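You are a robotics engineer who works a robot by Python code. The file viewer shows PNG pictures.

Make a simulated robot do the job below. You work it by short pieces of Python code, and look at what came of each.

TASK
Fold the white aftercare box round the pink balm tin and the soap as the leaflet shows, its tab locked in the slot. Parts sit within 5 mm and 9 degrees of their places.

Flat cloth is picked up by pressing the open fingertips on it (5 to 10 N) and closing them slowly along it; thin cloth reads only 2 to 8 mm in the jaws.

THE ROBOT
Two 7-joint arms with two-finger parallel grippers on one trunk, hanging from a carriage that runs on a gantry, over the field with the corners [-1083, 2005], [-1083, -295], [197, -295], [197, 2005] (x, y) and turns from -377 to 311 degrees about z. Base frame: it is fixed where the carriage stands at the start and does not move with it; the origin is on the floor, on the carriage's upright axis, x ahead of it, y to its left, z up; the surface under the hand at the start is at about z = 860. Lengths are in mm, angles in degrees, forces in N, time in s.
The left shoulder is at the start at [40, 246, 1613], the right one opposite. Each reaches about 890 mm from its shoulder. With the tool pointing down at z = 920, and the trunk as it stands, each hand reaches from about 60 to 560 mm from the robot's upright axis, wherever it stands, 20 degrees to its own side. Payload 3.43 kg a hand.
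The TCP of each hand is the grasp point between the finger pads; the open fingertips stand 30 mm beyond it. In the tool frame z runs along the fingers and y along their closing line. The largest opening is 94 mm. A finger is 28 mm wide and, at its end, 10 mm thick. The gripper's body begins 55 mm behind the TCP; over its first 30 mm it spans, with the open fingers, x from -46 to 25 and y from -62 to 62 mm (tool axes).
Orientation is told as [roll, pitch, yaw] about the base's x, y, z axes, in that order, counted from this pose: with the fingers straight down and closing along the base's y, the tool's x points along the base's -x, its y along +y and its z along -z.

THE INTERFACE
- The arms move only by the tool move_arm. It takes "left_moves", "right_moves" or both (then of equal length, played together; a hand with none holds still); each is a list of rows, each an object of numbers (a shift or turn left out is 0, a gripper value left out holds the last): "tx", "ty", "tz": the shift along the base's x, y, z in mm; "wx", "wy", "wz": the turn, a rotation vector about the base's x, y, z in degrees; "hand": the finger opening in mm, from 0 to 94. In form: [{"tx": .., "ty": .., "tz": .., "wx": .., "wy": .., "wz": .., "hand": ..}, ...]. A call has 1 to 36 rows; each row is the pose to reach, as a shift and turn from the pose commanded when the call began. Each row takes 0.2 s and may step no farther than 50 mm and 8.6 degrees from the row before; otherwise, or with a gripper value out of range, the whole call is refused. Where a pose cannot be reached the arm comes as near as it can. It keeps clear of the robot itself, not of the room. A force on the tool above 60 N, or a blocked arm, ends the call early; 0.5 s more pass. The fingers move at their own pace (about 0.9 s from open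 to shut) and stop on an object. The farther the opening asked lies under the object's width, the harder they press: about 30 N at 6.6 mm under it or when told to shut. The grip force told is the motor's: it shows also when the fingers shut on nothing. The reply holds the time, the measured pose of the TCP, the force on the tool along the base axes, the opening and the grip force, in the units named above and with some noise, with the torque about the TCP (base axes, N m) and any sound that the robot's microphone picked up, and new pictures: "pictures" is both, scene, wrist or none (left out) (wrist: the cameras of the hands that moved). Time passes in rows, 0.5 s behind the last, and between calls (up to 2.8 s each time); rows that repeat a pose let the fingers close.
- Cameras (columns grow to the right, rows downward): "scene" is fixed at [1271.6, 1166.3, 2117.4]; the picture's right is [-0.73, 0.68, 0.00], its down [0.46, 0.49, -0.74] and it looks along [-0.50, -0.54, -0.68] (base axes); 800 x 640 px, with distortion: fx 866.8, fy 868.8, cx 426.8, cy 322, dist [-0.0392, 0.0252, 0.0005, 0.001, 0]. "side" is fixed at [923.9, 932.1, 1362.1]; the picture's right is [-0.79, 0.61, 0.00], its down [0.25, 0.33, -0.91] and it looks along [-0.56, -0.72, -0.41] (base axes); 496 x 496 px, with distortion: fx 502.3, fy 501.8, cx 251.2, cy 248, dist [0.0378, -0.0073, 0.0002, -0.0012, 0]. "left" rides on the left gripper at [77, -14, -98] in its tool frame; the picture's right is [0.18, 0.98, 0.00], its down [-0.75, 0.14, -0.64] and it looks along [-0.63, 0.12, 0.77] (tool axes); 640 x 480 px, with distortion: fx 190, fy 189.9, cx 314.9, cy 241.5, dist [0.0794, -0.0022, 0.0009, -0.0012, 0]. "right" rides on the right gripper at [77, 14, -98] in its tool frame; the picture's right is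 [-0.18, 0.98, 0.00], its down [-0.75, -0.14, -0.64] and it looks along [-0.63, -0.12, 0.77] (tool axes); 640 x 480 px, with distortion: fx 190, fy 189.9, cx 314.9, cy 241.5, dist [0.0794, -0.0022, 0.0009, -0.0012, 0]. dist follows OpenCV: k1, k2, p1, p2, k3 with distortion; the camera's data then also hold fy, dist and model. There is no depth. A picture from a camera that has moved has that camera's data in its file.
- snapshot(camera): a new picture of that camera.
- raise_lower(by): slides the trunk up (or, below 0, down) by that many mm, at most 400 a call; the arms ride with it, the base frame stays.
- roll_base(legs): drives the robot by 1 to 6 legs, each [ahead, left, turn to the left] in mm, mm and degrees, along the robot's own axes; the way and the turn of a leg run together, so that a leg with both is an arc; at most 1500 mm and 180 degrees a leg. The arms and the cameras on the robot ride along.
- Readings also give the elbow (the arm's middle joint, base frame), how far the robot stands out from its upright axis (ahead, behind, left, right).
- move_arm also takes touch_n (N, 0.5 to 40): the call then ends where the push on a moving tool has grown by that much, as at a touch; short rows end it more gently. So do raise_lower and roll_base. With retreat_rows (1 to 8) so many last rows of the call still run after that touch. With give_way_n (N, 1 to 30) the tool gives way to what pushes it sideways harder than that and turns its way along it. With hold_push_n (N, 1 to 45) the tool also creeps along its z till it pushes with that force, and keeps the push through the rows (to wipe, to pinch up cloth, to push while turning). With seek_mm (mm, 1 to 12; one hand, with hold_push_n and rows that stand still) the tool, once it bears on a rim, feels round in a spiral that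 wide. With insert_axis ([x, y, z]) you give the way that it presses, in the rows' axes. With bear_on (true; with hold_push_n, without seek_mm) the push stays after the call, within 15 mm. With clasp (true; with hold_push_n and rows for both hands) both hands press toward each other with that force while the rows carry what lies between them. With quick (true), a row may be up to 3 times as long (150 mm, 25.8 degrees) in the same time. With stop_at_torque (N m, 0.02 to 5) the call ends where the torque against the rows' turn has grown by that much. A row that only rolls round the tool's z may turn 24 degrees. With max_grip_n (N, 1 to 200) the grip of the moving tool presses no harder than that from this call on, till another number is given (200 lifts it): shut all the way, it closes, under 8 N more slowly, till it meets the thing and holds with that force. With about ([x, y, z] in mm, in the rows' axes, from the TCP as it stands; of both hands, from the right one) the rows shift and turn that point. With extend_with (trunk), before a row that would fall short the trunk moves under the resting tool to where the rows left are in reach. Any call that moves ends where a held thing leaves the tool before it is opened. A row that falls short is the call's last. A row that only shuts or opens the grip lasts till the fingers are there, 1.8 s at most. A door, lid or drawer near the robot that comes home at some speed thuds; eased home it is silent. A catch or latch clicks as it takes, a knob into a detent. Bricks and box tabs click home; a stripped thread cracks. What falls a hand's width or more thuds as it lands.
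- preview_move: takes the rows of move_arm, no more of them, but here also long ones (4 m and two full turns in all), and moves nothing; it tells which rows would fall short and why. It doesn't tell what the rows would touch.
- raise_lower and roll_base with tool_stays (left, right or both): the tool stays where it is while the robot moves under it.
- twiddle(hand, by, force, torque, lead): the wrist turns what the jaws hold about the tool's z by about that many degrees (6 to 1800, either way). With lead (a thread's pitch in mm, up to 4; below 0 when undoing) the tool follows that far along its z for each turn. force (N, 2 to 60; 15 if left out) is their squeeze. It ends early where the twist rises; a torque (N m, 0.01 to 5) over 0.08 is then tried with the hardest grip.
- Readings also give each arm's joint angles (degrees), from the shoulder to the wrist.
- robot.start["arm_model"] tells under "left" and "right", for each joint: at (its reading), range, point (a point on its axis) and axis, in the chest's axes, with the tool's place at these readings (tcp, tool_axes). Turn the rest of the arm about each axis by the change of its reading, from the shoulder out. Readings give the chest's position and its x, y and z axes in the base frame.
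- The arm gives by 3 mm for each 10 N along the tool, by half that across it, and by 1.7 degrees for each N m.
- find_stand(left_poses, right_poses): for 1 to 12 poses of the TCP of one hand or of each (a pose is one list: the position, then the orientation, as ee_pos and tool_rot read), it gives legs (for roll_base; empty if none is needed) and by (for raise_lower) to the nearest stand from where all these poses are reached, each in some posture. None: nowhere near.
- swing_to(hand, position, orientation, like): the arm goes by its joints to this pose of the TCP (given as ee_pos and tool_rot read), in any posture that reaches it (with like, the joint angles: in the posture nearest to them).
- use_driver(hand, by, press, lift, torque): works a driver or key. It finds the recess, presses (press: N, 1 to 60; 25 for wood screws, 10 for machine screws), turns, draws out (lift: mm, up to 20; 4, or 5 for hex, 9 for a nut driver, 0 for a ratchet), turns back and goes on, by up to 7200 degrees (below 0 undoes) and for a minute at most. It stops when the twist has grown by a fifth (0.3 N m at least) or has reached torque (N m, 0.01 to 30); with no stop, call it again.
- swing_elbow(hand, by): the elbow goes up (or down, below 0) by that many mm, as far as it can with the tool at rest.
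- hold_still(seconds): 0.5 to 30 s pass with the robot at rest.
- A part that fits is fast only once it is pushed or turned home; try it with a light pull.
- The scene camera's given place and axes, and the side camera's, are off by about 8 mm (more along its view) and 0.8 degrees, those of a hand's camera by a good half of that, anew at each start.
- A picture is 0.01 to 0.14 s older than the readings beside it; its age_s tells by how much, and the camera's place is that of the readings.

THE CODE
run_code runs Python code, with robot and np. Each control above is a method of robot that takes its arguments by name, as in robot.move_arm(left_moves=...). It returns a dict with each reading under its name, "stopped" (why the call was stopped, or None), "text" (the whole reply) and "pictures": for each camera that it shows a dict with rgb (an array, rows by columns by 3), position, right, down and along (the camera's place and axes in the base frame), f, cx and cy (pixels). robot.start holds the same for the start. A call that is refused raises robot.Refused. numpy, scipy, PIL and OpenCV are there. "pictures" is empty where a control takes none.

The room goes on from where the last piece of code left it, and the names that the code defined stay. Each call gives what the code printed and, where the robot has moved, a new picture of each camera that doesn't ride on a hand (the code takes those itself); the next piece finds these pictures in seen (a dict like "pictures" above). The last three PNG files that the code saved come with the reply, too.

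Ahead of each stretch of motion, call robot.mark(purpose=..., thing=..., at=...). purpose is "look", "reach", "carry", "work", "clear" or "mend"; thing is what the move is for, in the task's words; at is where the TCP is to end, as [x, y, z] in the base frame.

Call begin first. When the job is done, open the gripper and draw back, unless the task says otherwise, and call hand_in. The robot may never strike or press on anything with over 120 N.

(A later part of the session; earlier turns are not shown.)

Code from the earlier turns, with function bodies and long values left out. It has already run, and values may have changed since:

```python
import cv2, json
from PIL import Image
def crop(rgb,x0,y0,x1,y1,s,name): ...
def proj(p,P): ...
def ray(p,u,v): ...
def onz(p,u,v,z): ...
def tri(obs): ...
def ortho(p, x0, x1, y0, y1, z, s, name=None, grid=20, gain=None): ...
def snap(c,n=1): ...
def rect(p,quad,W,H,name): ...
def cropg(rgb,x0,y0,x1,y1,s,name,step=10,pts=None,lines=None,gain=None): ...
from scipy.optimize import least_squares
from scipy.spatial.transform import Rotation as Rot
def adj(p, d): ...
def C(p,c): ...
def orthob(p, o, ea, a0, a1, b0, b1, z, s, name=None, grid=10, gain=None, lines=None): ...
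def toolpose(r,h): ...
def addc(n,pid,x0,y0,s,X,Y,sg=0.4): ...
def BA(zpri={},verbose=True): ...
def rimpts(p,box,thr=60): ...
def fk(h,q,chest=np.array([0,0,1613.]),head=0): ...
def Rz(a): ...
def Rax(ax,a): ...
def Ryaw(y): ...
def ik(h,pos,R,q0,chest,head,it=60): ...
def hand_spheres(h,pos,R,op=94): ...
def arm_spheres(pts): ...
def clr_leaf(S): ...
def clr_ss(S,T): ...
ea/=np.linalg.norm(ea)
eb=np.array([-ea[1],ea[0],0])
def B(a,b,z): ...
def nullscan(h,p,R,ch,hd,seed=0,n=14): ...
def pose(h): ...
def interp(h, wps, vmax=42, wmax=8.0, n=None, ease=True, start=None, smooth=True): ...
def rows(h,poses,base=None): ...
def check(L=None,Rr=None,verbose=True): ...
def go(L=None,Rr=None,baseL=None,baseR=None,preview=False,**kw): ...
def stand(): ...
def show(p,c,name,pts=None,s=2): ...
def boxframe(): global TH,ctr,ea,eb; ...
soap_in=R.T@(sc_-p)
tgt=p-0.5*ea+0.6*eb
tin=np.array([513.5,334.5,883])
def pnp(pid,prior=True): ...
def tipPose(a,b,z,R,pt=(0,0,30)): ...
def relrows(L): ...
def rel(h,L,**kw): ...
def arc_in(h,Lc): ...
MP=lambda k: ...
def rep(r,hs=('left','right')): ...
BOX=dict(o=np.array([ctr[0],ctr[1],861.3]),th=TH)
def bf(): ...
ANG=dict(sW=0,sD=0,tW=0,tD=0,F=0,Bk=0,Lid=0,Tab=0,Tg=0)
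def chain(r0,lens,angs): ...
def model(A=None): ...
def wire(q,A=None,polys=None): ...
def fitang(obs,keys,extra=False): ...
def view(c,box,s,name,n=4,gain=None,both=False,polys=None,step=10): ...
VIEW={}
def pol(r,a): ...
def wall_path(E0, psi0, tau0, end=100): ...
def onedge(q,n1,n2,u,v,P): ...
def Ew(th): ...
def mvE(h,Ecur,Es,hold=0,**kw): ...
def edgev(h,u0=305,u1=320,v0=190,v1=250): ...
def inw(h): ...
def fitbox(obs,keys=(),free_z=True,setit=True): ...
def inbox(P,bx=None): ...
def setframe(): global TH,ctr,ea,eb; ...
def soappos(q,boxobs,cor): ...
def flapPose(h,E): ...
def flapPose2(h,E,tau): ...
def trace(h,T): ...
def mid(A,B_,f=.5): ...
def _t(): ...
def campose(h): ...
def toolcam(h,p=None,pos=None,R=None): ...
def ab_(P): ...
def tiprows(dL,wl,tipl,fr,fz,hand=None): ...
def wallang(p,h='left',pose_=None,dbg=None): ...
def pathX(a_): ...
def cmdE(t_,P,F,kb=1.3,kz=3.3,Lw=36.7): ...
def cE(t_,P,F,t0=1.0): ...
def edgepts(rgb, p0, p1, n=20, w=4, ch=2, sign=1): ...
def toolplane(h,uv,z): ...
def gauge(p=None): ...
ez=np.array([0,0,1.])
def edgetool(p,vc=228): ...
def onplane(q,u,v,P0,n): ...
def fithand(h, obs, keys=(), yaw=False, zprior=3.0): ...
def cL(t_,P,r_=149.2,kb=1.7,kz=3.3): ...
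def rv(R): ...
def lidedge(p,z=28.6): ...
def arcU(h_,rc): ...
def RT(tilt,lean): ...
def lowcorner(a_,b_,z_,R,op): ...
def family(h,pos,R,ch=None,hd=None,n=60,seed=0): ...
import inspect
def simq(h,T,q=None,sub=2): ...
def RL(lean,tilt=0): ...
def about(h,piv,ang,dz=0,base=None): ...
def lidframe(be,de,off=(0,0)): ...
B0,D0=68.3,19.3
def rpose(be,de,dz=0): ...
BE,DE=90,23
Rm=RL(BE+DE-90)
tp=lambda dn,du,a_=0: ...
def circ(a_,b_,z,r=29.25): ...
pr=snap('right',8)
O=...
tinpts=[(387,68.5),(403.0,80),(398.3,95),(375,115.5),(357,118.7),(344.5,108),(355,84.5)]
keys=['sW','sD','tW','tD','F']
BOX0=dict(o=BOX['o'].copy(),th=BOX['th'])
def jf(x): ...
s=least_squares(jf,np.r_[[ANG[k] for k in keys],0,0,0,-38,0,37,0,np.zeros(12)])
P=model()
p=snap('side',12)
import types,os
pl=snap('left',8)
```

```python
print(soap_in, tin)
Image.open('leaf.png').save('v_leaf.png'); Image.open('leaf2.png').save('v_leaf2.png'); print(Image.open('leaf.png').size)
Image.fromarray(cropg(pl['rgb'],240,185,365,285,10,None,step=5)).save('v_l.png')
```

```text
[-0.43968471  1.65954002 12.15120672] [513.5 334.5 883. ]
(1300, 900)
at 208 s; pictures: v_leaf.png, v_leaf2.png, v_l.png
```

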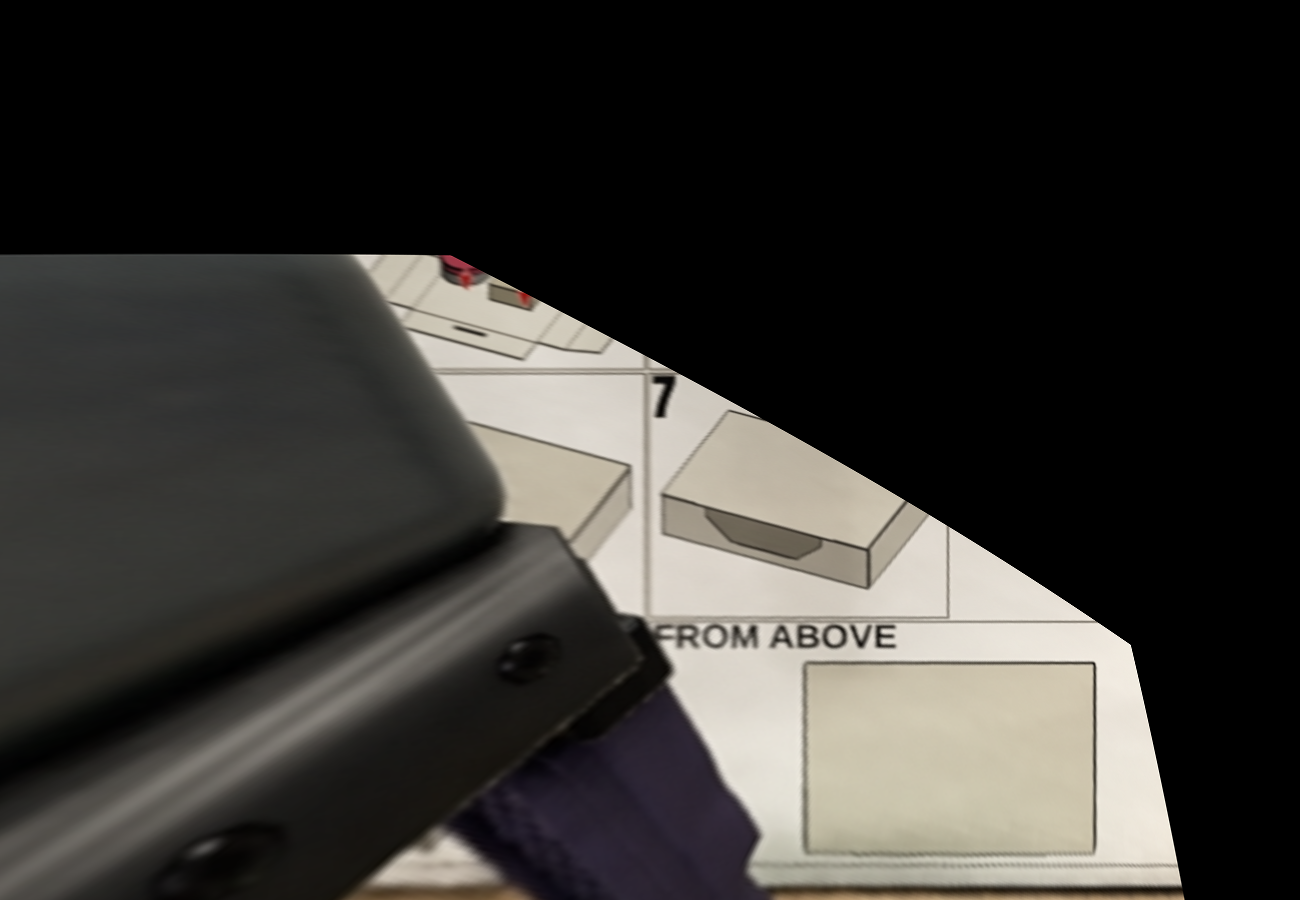

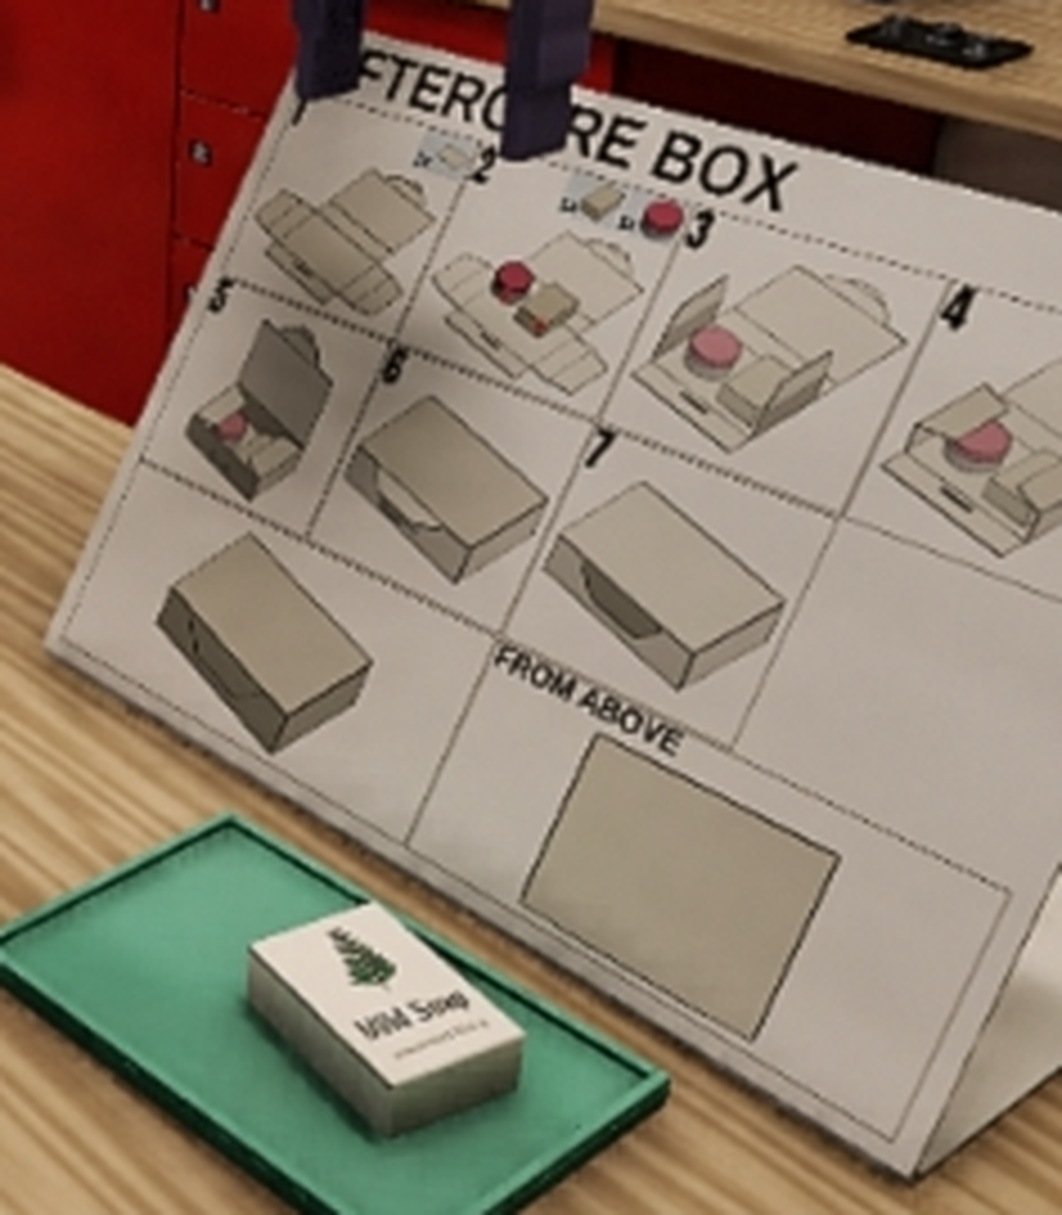

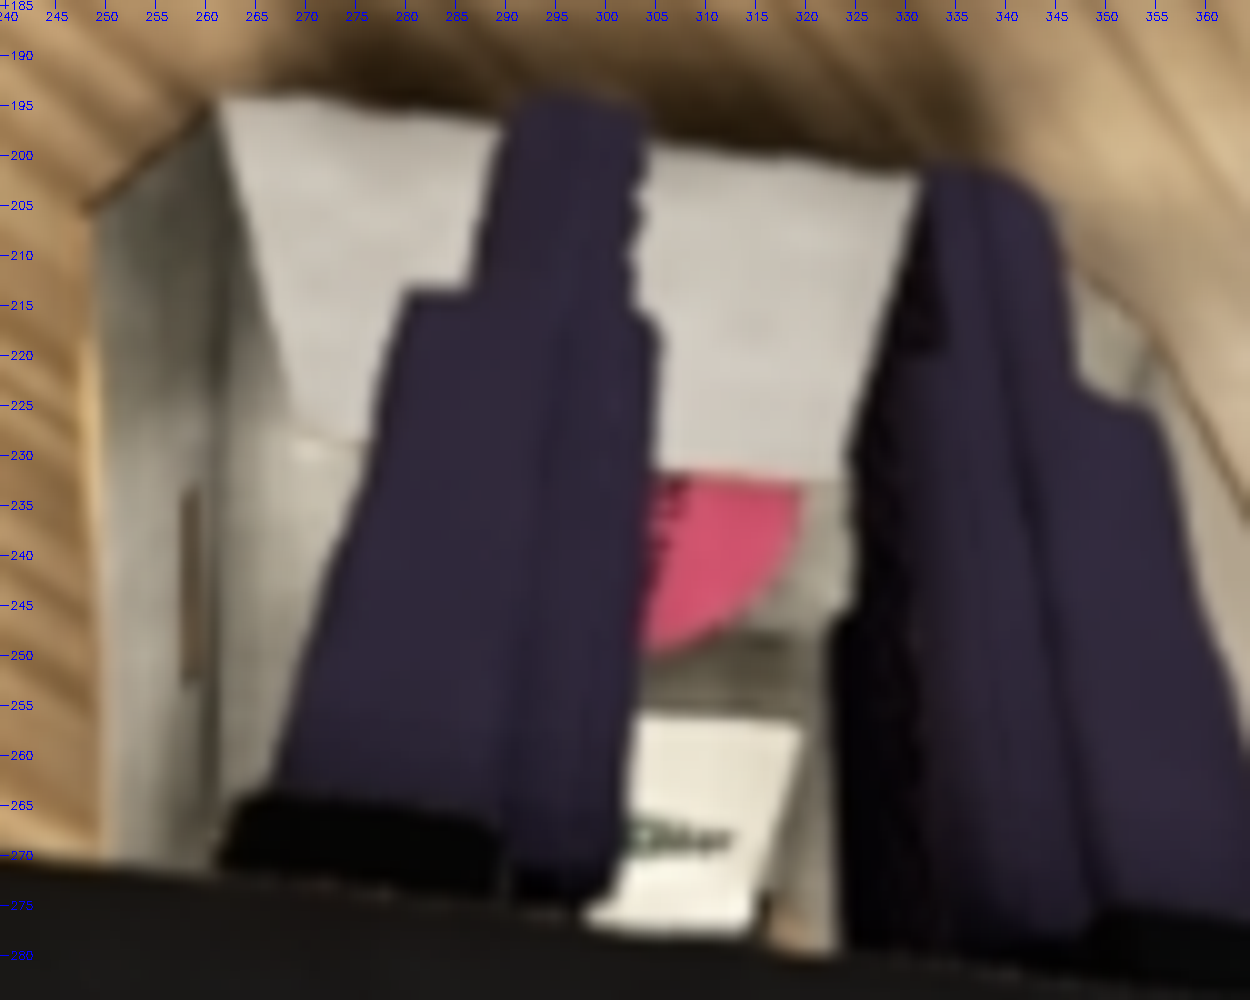

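```python
O['left']=[('soRT',319.7,257),('soRTb',318.7,248.3),('slmT',258.5,233.3),('slmS',258.5,253),('f1T',248.3,205.5),('t1F',261,194.6),('t2F',268.7,228.2),('b1T',353.8,218.3)]
O['right']=[o_ for o_ in O['right'] if o_[0]!='slmT']+[('slmT',441.2,47.6)]
TP={'right':tinpts,'left':[(319.6,234),(317.3,243),(311,248),(305,250)]}
ANG.update(Bk=68.3,Lid=19.3)
def jf(x):
    BOX['o']=BOX0['o']+x[5]*ea+x[6]*eb; BOX['th']=BOX0['th']+x[7]
    P=model(dict(zip(keys,x[:5]))); o,xa,xb=bf(); W=lambda a,b,z:o+a*xa+b*xb+z*ez
    for n,sa,sb in(('soRT',1,-1),('soFT',1,1),('soFS',-1,1),('soRS',-1,-1)): P[n]=W(x[8]+26.5*sa,x[9]+39.8*sb,22.5+x[30])
    P['soRTb']=W(x[8]+26.5,x[9]-39.8,0.3); P['slmT']=(P['slloT']+P['slhiT'])/2; P['slmS']=(P['slloS']+P['slhiS'])/2
    res=[]
    for i,c in enumerate(O):
        d=x[12+3*i:15+3*i]
        if c in TP:
            k=24 if c=='right' else 27
            pos,R=pose(c); q=toolcam(c,None,pos+d[0]*ea+d[1]*eb+d[2]*ez,Rot.from_rotvec(np.radians(x[k:k+3])).as_matrix()@R); sg=3; w=0.5
            res.append([(np.hypot(*(inbox(onz(q,u,v,885.3+x[31]))[:2]-x[10:12]))-29)/0.7 for u,v in TP[c]])
        else: q=dict(VIEW[c]); q['position']=q['position']+d[0]*ea+d[1]*eb+d[2]*ez; sg=0.7; w=0.5
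        res+=[(proj(q,P[n])-[u,v])/w for n,u,v in O[c]]+[d/sg]
    res.append(x[24:30]/0.6); res.append(x[30:32]/1.0)
    return np.concatenate(res)
s=least_squares(jf,np.r_[[ANG[k] for k in keys],0,0,0,-38,0,37,0,np.zeros(20)]); jf(s.x)
print(dict(zip(keys,s.x[:5].round(1))),'box',s.x[5:8].round(1),'soap',s.x[8:10].round(1),'tin',s.x[10:12].round(1),s.x[12:].round(1)); print(s.fun.round(1))
print(np.sqrt(np.diag(np.linalg.inv(s.jac.T@s.jac)))[:12].round(1))
ANG.update(dict(zip(keys,s.x[:5]))); P=model()
for n in('t2B','s2B'): print(n,(inbox(P[n])+[0,0,1.3]).round(1))
BOX.update(o=BOX0['o'].copy(),th=BOX0['th'])
ps_=snap('side',24); pc_=snap('scene',24)
Image.fromarray(cropg(ps_['rgb'],392,200,470,258,14,None,step=5)).save('v_side.png')
Image.fromarray(cropg(pc_['rgb'],575,295,685,375,11,None,step=5)).save('v_scene.png')
```

```text
{'sW': np.float64(69.0), 'sD': np.float64(61.4), 'tW': np.float64(61.3), 'tD': np.float64(66.6), 'F': np.float64(68.5)} box [ 1.2  0.3 -0. ] soap [-35.3  -1.6] tin [33.2 -2.4] [-1.6 -0.2  1.7  0.   0.1 -0.1 -0.  -0.1  0.1  1.3  0.3  4.  -0.1  0.4
  0.2  0.5  0.2 -0.2  1.1  1.7]
[ 1.   0.1  0.8  2.5 -0.1  0.1  2.2 -0.3 -0.9 -0.4 -0.8 -0.4  0.9  1.1
  1.4  0.4 -0.6  0.5  0.6  0.5  1.3 -0.  -0.1 -0.3  0.4 -0.  -0.6 -0.3
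  0.1 -0.5 -0.1  0.6  0.7 -0.2  0.2 -0.3 -0.7 -0.5 -0.5  0.8  0.   0.5
  0.5  0.6 -0.1 -0.5  0.1  0.1 -0.1  0.3  0.3  0.3 -0.3  0.1 -0.6 -0.5
  0.3 -0.3 -0.6 -0.3  0.1  0.5  0.3 -0.   0.3 -0.3  0.  -0.  -0.2  0.2
 -0.2  0.7  0.1 -0.6  0.6  0.2 -0.5 -1.2 -0.2  0.4 -0.3 -0.2 -0.9  1.3
  0.4 -0.6  0.4 -0.7  0.8  0.6  0.4  0.1  1.3 -0.2  0.7  0.4  0.8  0.4
 -0.3  1.1  1.7]
[1.3 2.  0.7 1.1 0.8 1.  0.6 0.2 0.5 0.3 0.5 0.4]
t2B [ 72.1 -41.   64.5]
s2B [-66.3 -41.   65.4]
at 208 s; pictures: v_side.png, v_scene.png
```

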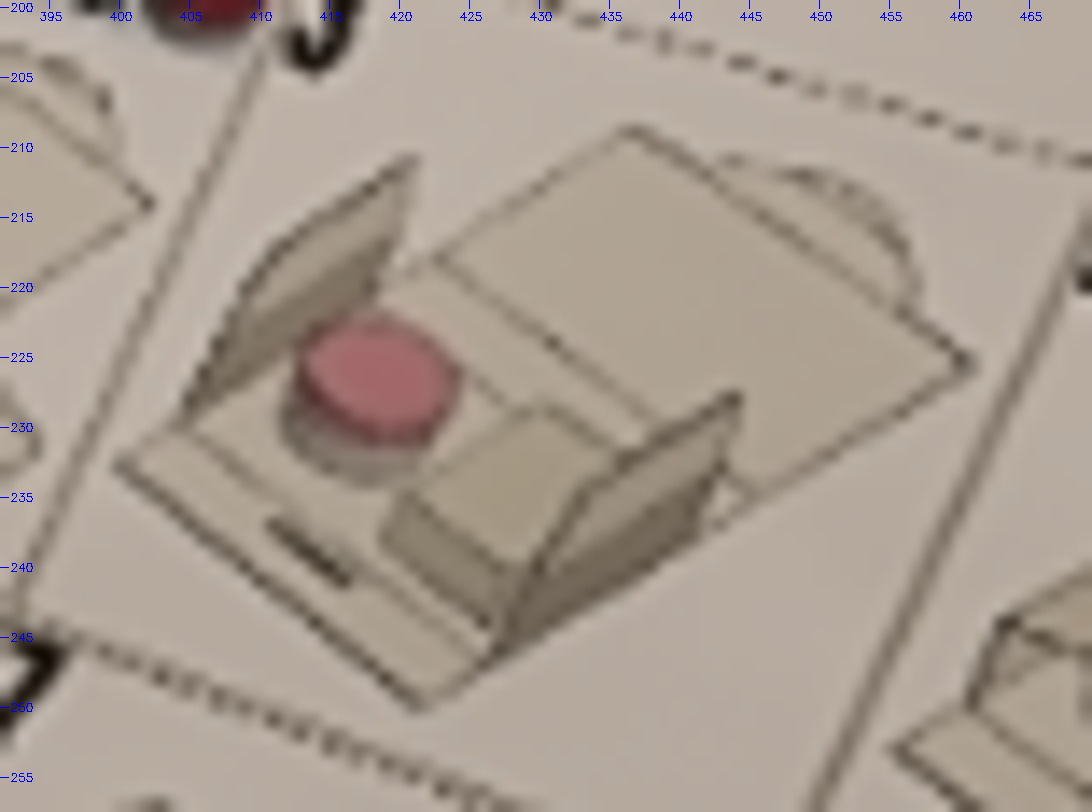

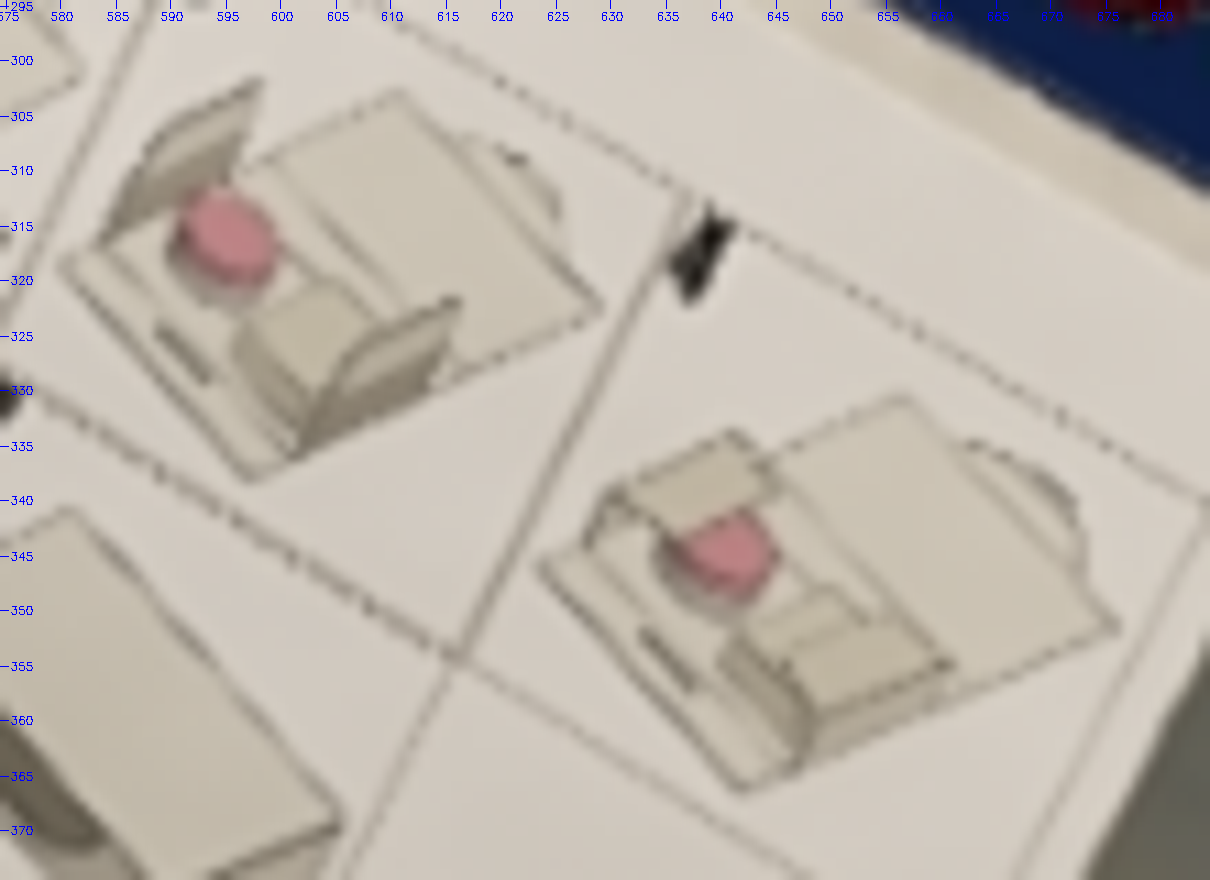

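```python
def leaf_fit(blank,items):
    src=np.array([v for k,v in blank],float); dst=np.array([k for k,v in blank],float)
    Hh,_=cv2.findHomography(src,dst,0); f=lambda p:cv2.perspectiveTransform(np.array([[p]],float),Hh)[0,0]
    print('res',np.round([np.linalg.norm(f(s_)-d_) for s_,d_ in zip(src,dst)],1))
    for n,p,off in items: print('  ',n,(f(p)+off).round(1))
leaf_fit([((80,91.3),(399.6,232.8)),((-80,91.3),(421.6,250.2)),((80,-204.3),(436.7,208.4)),((-80,-204.3),(461,225.6)),((80,-93.3),(422.6,218.1)),((-80,-93.3),(445.4,235.3)),((20.4,66.4),(410.8,236.5)),((-20.4,66.4),(416.4,241.2)),((80,54.6),(404,230))],
 [('soap from bottom corner',(418.7,238.3),(-26.75,-40)),('soap from top rear corner',(430.1-1.6,228.1+3.7),(-26.75,40)),('tin',(417.0,230.15),(0,0))])
leaf_fit([((80,91.3),(579.8,318.7)),((-80,91.3),(597.3,338.3)),((80,-204.3),(610.7,302.7)),((-80,-204.3),(629.3,322.4)),((80,-93.3),(599,308.7)),((20.4,66.4),(588.8,324)),((-20.4,66.4),(593.5,329.3)),((80,54.6),(583.7,316.7))],
 [('soap from bottom corner',(595.4,326.4),(-26.75,-40)),('soap from top rear corner',(604.7-1.3,319.8+2.8),(-26.75,40)),('tin',(595.4-1.4,315.6+3.0),(0,0))])
leaf_fit([((80,91.3),(623.3,346)),((-80,91.3),(642.2,366.7)),((80,-204.3),(656.5,330.5)),((-80,-204.3),(676.3,351.7)),((20.4,66.4),(632.8,351.7)),((-20.4,66.4),(637.7,357.3)),((80,54.6),(627.5,344))],
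 [('soap from bottom corner',(639.8,354.3),(-26.75,-40)),('soap from top rear corner',(649.8-1.3,347.7+2.9),(-26.75,40))])
```

```text
res [1.3 1.9 0.7 0.9 1.9 2.1 4.2 1.9 1.8]
   soap from bottom corner [-38.9  -1.9]
   soap from top rear corner [-37.3  -0.7]
   tin [35.  -0.6]
res [1.9 1.2 0.4 0.7 0.1 3.  1.6 1.1]
   soap from bottom corner [-36.1  -4.6]
   soap from top rear corner [-37.3   1.1]
   tin [38.4 -1.5]
res [2.3 1.2 0.4 0.7 3.2 1.1 1.1]
   soap from bottom corner [-34.8  -4.5]
   soap from top rear corner [-35.7  -0.4]
at 208 s; pictures: none, as the robot has not moved
```

```python
R5=RL(5)
W=[(tipPose(80,2,98,R5),R5,None),(tipPose(44,0,78,R5),R5,None),(tipPose(31,-1,48,R5),R5,None),(tipPose(31,-1,31,R5),R5,None)]
L=interp('left',W,vmax=34)
for x_ in L: print((inbox(x_[0]+30*x_[1][:,2])+[0,0,1.3]).round(1))
check(L,None)
robot.mark(purpose='mend',thing='pink balm tin',at=[float(v) for v in L[-1][0]-4*ez])
pr0=pr
r=go(L,None)
r=rel('left',[(0,0,-3),(0,0,-6),(0,0,-9)],touch_n=2.0)
pr=snap('right',6); Image.fromarray(np.hstack([cropg(p_['rgb'],330,45,420,130,7,None,step=10) for p_ in(pr0,pr)])).save('v_r.png')
pl=snap('left',6); Image.fromarray(cropg(pl['rgb'],200,90,450,300,4,None,step=10)).save('v_l.png')
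```

```text
[113.6   3.  110.3]
[84.5  2.1 99.9]
[55.1  0.7 86.7]
[35.6 -0.6 64.9]
[31. -1. 42.]
[31. -1. 31.]
rows 6 clear leafL/leafR/arms [ 65. 243.  27.] ikerr 0.0 margin 27 q {'left': [16.0, 12.0, -65.0, 67.0, -36.0, -52.0, -76.0], 'right': [-22.0, 22.0, -63.0, 98.0, 49.0, -20.0, 16.0]}
t 209.2 stopped: None
 left: pos[430.5 132.4 921.8] rot[5.2, 0.0, -141.1] tip_abz[30.1  2.2 31.9] F_abz[ 0.7   0.07 -0.5 ] T[-0.01, 0.02, -0.01] open 19.9 grip 0.1 q[16, 13, -64, 68, -36, -52, -76]
["left joints allow a turn about the tool's z of: [170.0, -160.0]"]
t 210.3 stopped: stopped in row 3 (left hand): the force on the tool changed by as much
 left: pos[430.  131.5 919.5] rot[5.2, 0.0, -141.1] tip_abz[29.1  1.8 29.6] F_abz[ 0.44 -0.1   0.7 ] T[0.02, 0.0, 0.0] open 19.9 grip 0.0 q[16, 13, -65, 67, -36, -52, -77]
 right: pos[ 419.2   19.8 1025.3] rot[3.7, -48.1, 36.3] tip_abz[-27.2 -74.5 145.3] F_abz[-0.14 -0.65  0.8 ] T[-0.01, -0.07, -0.02] open 1.2 grip 30.2 q[-22, 22, -63, 97, 49, -20, 16]
at 210 s; pictures: scene, side, v_r.png, v_l.png
```

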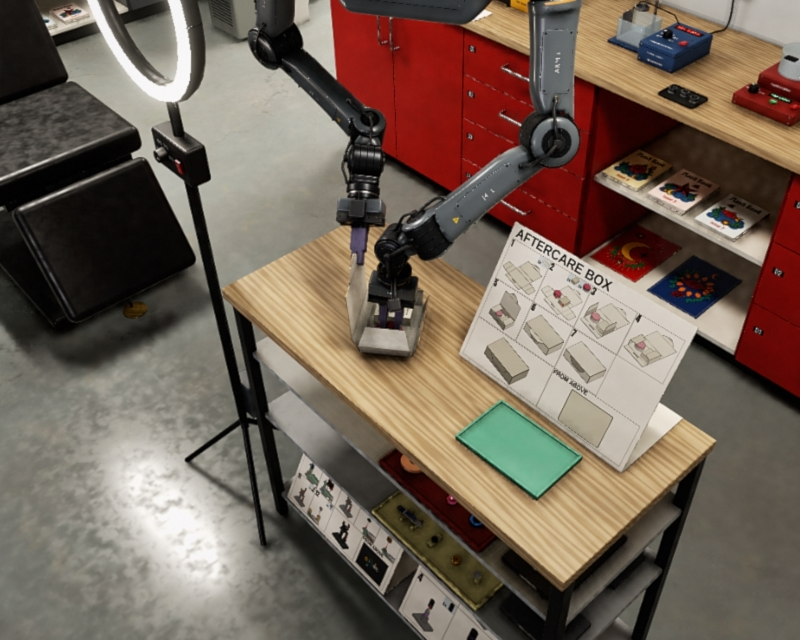

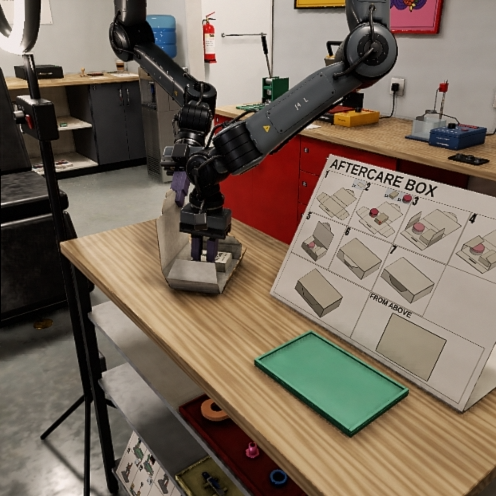

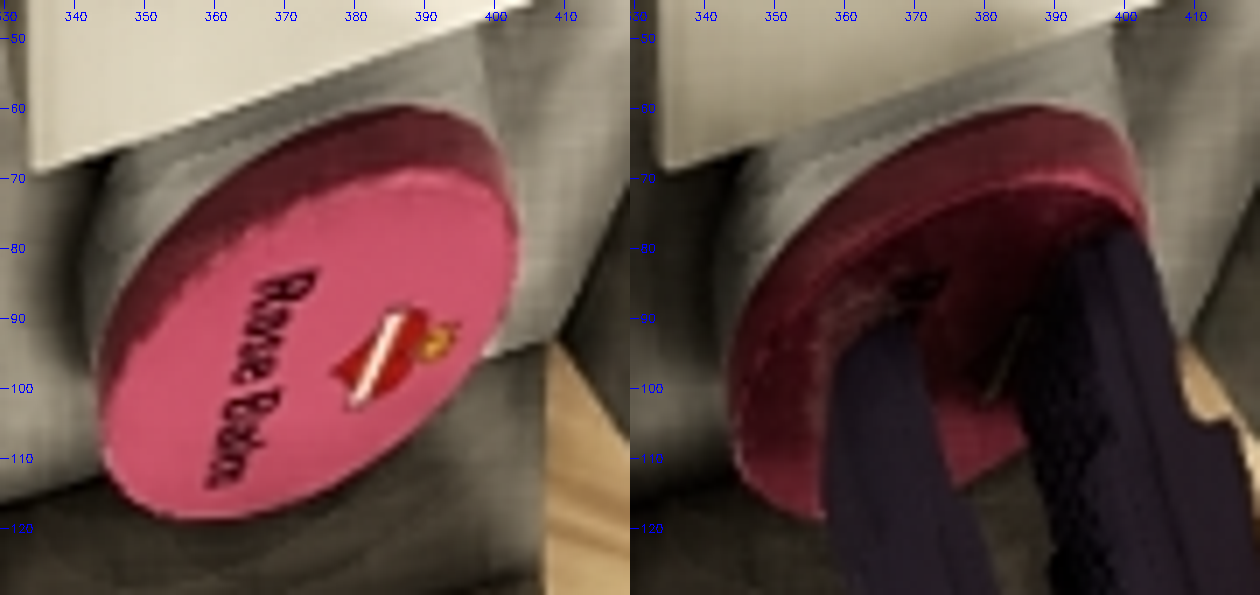

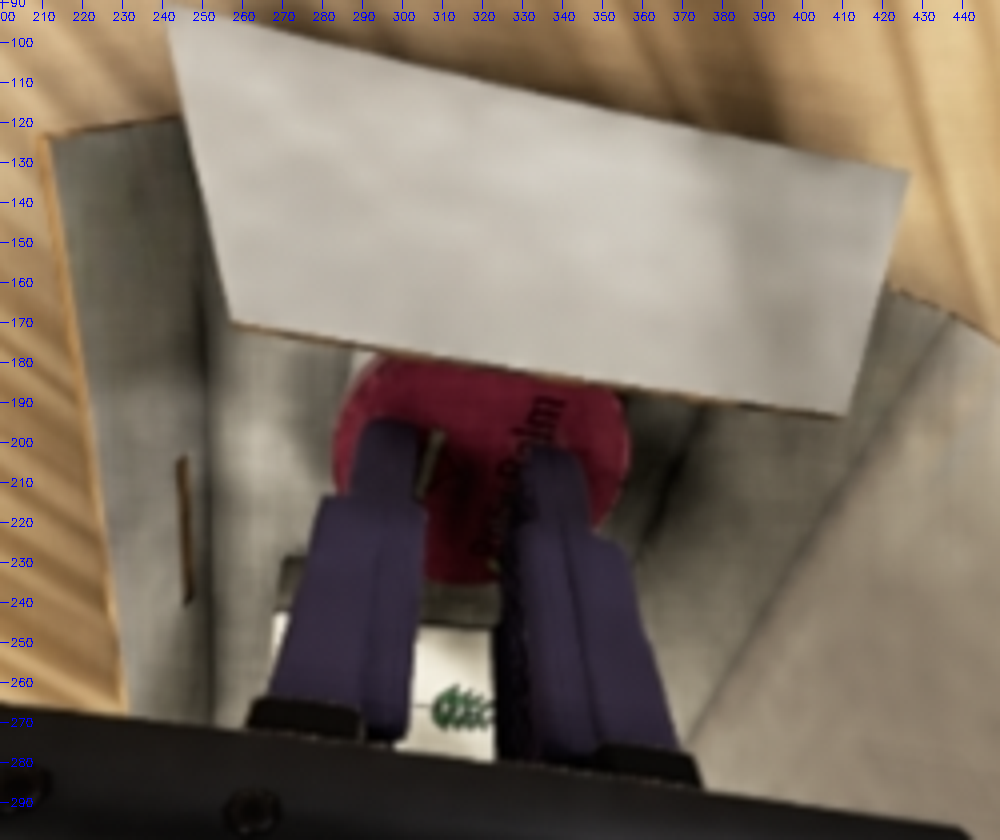

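```python
x=fithand('left',[('f1T',211.3,123.5),('t2F',257.5,170.3),('t2B',410.7,193.3),('t1B',426.7,132.7),('b1T',438.5,169),((20.4,59.2,12.3),245,203.5),((-20.4,59.2,12.3),246.7,240.5)],('tW','tD','F'),yaw=True,zprior=2.5)
pos,R=pose('left'); q=toolcam('left',None,pos+x[0]*ea+x[1]*eb+x[2]*ez,Rax(ez,x[3])@R)
for zt_ in(25.3,27):
    Pp=np.array([inbox(onz(q,u,v,860+zt_))[:2] for u,v in((282.7,203),(357,203),(315,235.5),(292,180.5),(349.5,221.5),(352.5,189))])
    s=least_squares(lambda c:np.hypot(*(Pp-c[:2]).T)-c[2],[33,0,29]); print(zt_,s.x.round(1),s.fun.round(1),'soap edge',inbox(onz(q,312,246.3,860+zt_-1.5)).round(1),inbox(onz(q,269,229,861.3)).round(1))
```

```text
left offset [1.8 1.4 1.1 0.2] true tip [30.9  3.2 30.8] {'tW': np.float64(61.5), 'tD': np.float64(66.3), 'F': np.float64(68.8)} res [-0.1  0.2  0.7 -0.3  0.   0.2  0.8  0.3 -0.9 -1.2 -0.7  0.6 -0.5  0.3]
25.3 [34.3 -1.2 29.8] [-0.4  0.4 -0.4  0.7  0.7 -1.1] soap edge [-9.8 -3.1 22.5] [-11.6  39.2   0. ]
27 [35.3 -0.8 29.4] [-0.4  0.4 -0.4  0.7  0.7 -1.1] soap edge [-8.2 -2.7 24.2] [-11.6  39.2   0. ]
at 210 s; pictures: none, as the robot has not moved
```

```python
pr1=pr
r=rel('left',[(0,0,-1.0),(1.4,0.8,-1.1),(2.7,1.6,-1.1)])
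pr=snap('right',6); Image.fromarray(np.hstack([cropg(p_['rgb'],330,45,420,130,7,None,step=10) for p_ in(pr1,pr)])).save('v_r.png')
def pinkedge(p_,u0,u1,v0,v1):
    a=p_['rgb'].astype(float); k=a[...,0]-a[...,1]; out=[]
    for u in range(u0,u1):
        c=k[v0:v1,u]; th=(c[:3].mean()+c.max())/2*0+ (c[:3].mean()+25); i=np.argmax(c>th); out.append(v0+i-1+(th-c[i-1])/(c[i]-c[i-1]))
    return np.mean(out)
print([round(pinkedge(p_,378,390,52,72),2) for p_ in(pr0,pr1,pr)])
```

```text
t 211.2 stopped: None
 left: pos[431.2 134.7 918.9] rot[5.2, -0.1, -141.1] tip_abz[32.   3.6 29. ] F_abz[-1.42 -0.01  4.1 ] T[0.02, 0.04, 0.04] open 19.8 grip 0.0 q[16, 13, -64, 67, -36, -51, -77]
 right: pos[ 419.3   19.7 1025.3] rot[3.7, -48.1, 36.3] tip_abz[-27.2 -74.7 145.3] F_abz[-0.33 -0.89 -0.5 ] T[-0.02, -0.05, -0.02] open 1.2 grip 29.4 q[-22, 22, -63, 97, 49, -20, 16]
[np.float64(61.07), np.float64(61.09), np.float64(62.67)]
at 211 s; pictures: scene, side, v_r.png
```

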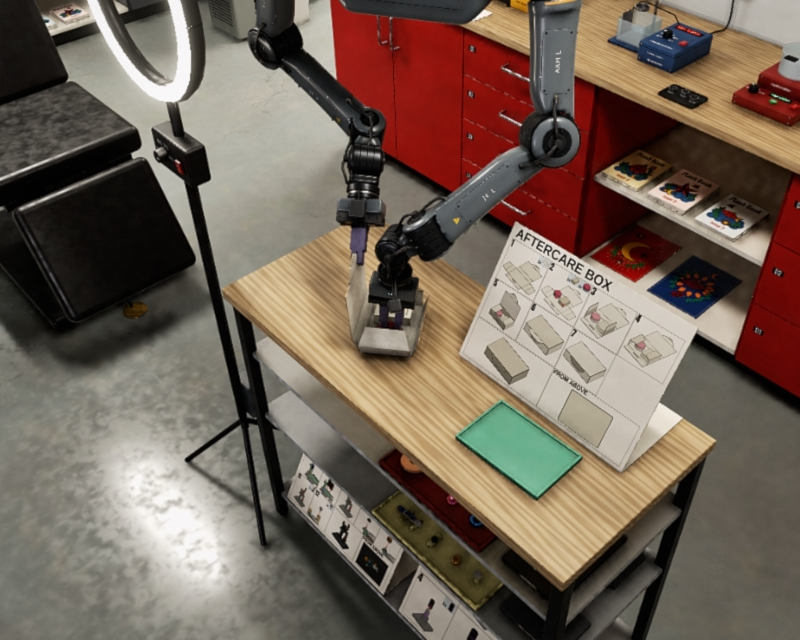

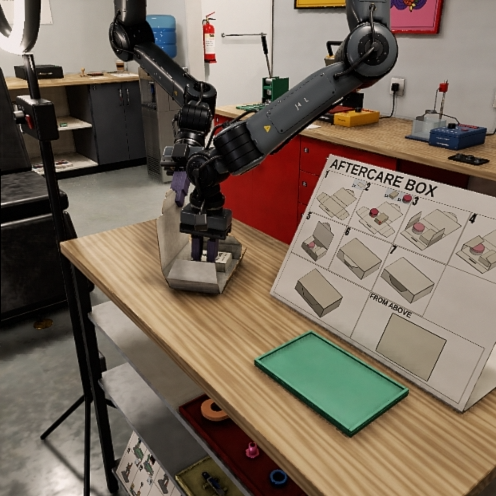

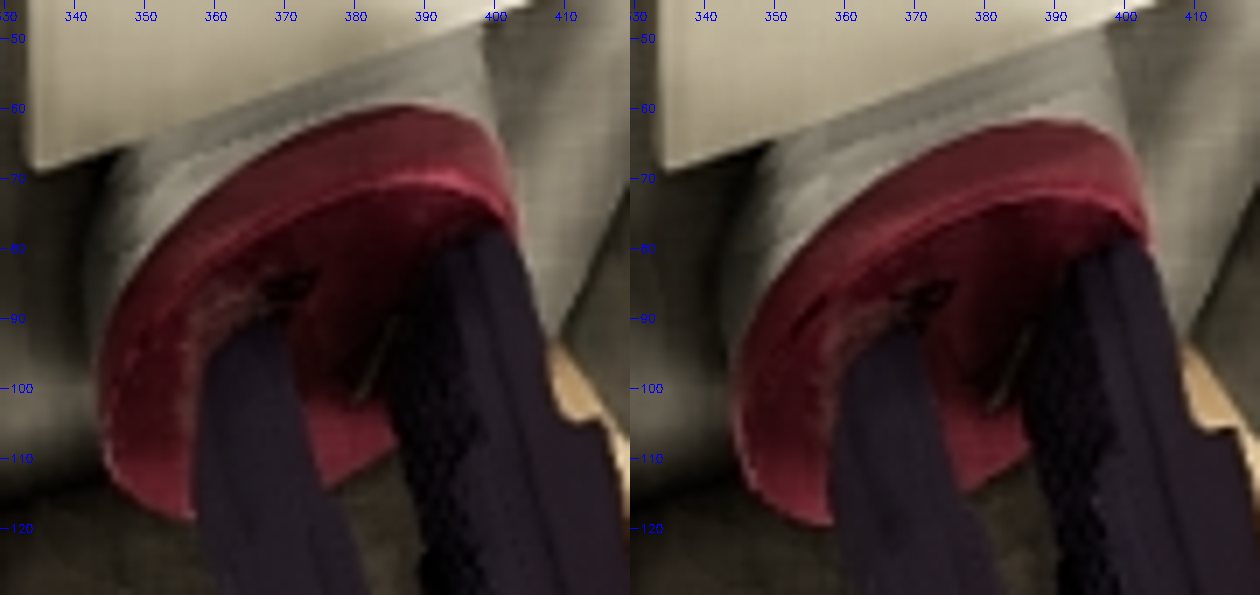

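```python
pos,R=pose('left'); baseL=(pos-1.0*ez+0.8*ea,R)
pR,RR=pose('right')
W=[(tipPose(31,7,62,RL(8)),RL(8),None),(tipPose(24,10,130,RL(15)),RL(15),None),(tipPose(12,2,186,RL(21)),RL(21),None),(tipPose(3,-12,198,Rm),Rm,None),tp(-25,16,-1)[:2]+(None,)]
L=[(pos+5*ez,R,None)]+interp('left',W,vmax=30,start=(pos+5*ez,R),n=8)
fr=[.07,.24,.46,.68,.87,1.]
Rr=[(pR,RR)]*3+[rpose(B0+(BE-B0)*f,D0+(DE-D0)*f*f,-0.4*f) for f in fr]
for i,x_ in enumerate(L):
    f=([0]*3+fr)[i]; Pm=model(dict(Bk=B0+(BE-B0)*f,Lid=D0+(DE-D0)*f*f))
    print((inbox(x_[0]+30*x_[1][:,2])+[0,0,1.3]).round(1),(inbox(Pm['tg2T'])+[0,0,1.3]).round(1))
check(L,Rr)
```

```text
[32.   3.6 34. ] [ 13.  -75.2 183.9]
[31.8  5.7 48.9] [ 13.  -75.2 183.9]
[29.6  7.7 76.1] [ 13.  -75.2 183.9]
[ 26.7   9.1 103.6] [ 13.  -70.3 184.4]
[ 23.9  10.  130.9] [ 13. -58. 185.]
[ 18.9   8.5 159.9] [ 13.  -41.2 184.4]
[ 12.2   2.3 185.4] [ 13.  -23.7 182.1]
[  3. -12. 198.] [ 13.   -8.2 178.5]
[ -1.  -17.6 191.3] [ 13.    2.6 175.1]
rows 9 clear leafL/leafR/arms [ 61. 160.  26.] ikerr 0.0 margin 12 q {'left': [6.0, 25.0, -50.0, 106.0, -56.0, -53.0, -60.0], 'right': [-19.0, -1.0, -68.0, 74.0, 72.0, -14.0, -11.0]}
at 211 s; pictures: none, as the robot has not moved
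```

```python
robot.mark(purpose='reach',thing='tongue of the tab',at=[float(v) for v in L[-1][0]])
r=go(L,Rr,baseL=baseL)
ANG.update(Bk=90,Lid=23)
view('side',(150,130,290,310),5.5,'v_side.png',n=6)
pl=snap('left',8); q=toolcam('left',pl); Image.fromarray(np.hstack([cropg(pl['rgb'],230,40,380,270,4.5,None,step=10,lines=l_) for l_ in(None,wire(q,None,None))])).save('v_l.png')
pr=snap('right',6); Image.fromarray(pr['rgb']).resize((1280,960),Image.BICUBIC).save('v_r.png')
```

```text
t 213.5 stopped: None
 left: pos[ 412.8  105.3 1077.7] rot[22.9, -0.3, -141.0] tip_abz[ -0.9 -16.6 190.1] F_abz[ 0.98  0.1  -0.5 ] T[-0.02, -0.02, 0.0] open 19.9 grip 0.0 q[6, 26, -51, 106, -56, -52, -60]
 right: pos[ 373.9   74.4 1018. ] rot[-32.6, -43.3, 62.7] tip_abz[-28.  -12.3 139.6] F_abz[1.25 0.27 2.8 ] T[-0.05, -0.04, -0.01] open 1.2 grip 29.7 q[-20, -2, -67, 73, 72, -14, -11]
["left joints allow a turn about the tool's z of: [170.0, -160.0]", "right joints allow a turn about the tool's z of: [70.0, -170.0]"]
at 213 s; pictures: scene, side, v_side.png, v_l.png, v_r.png
```

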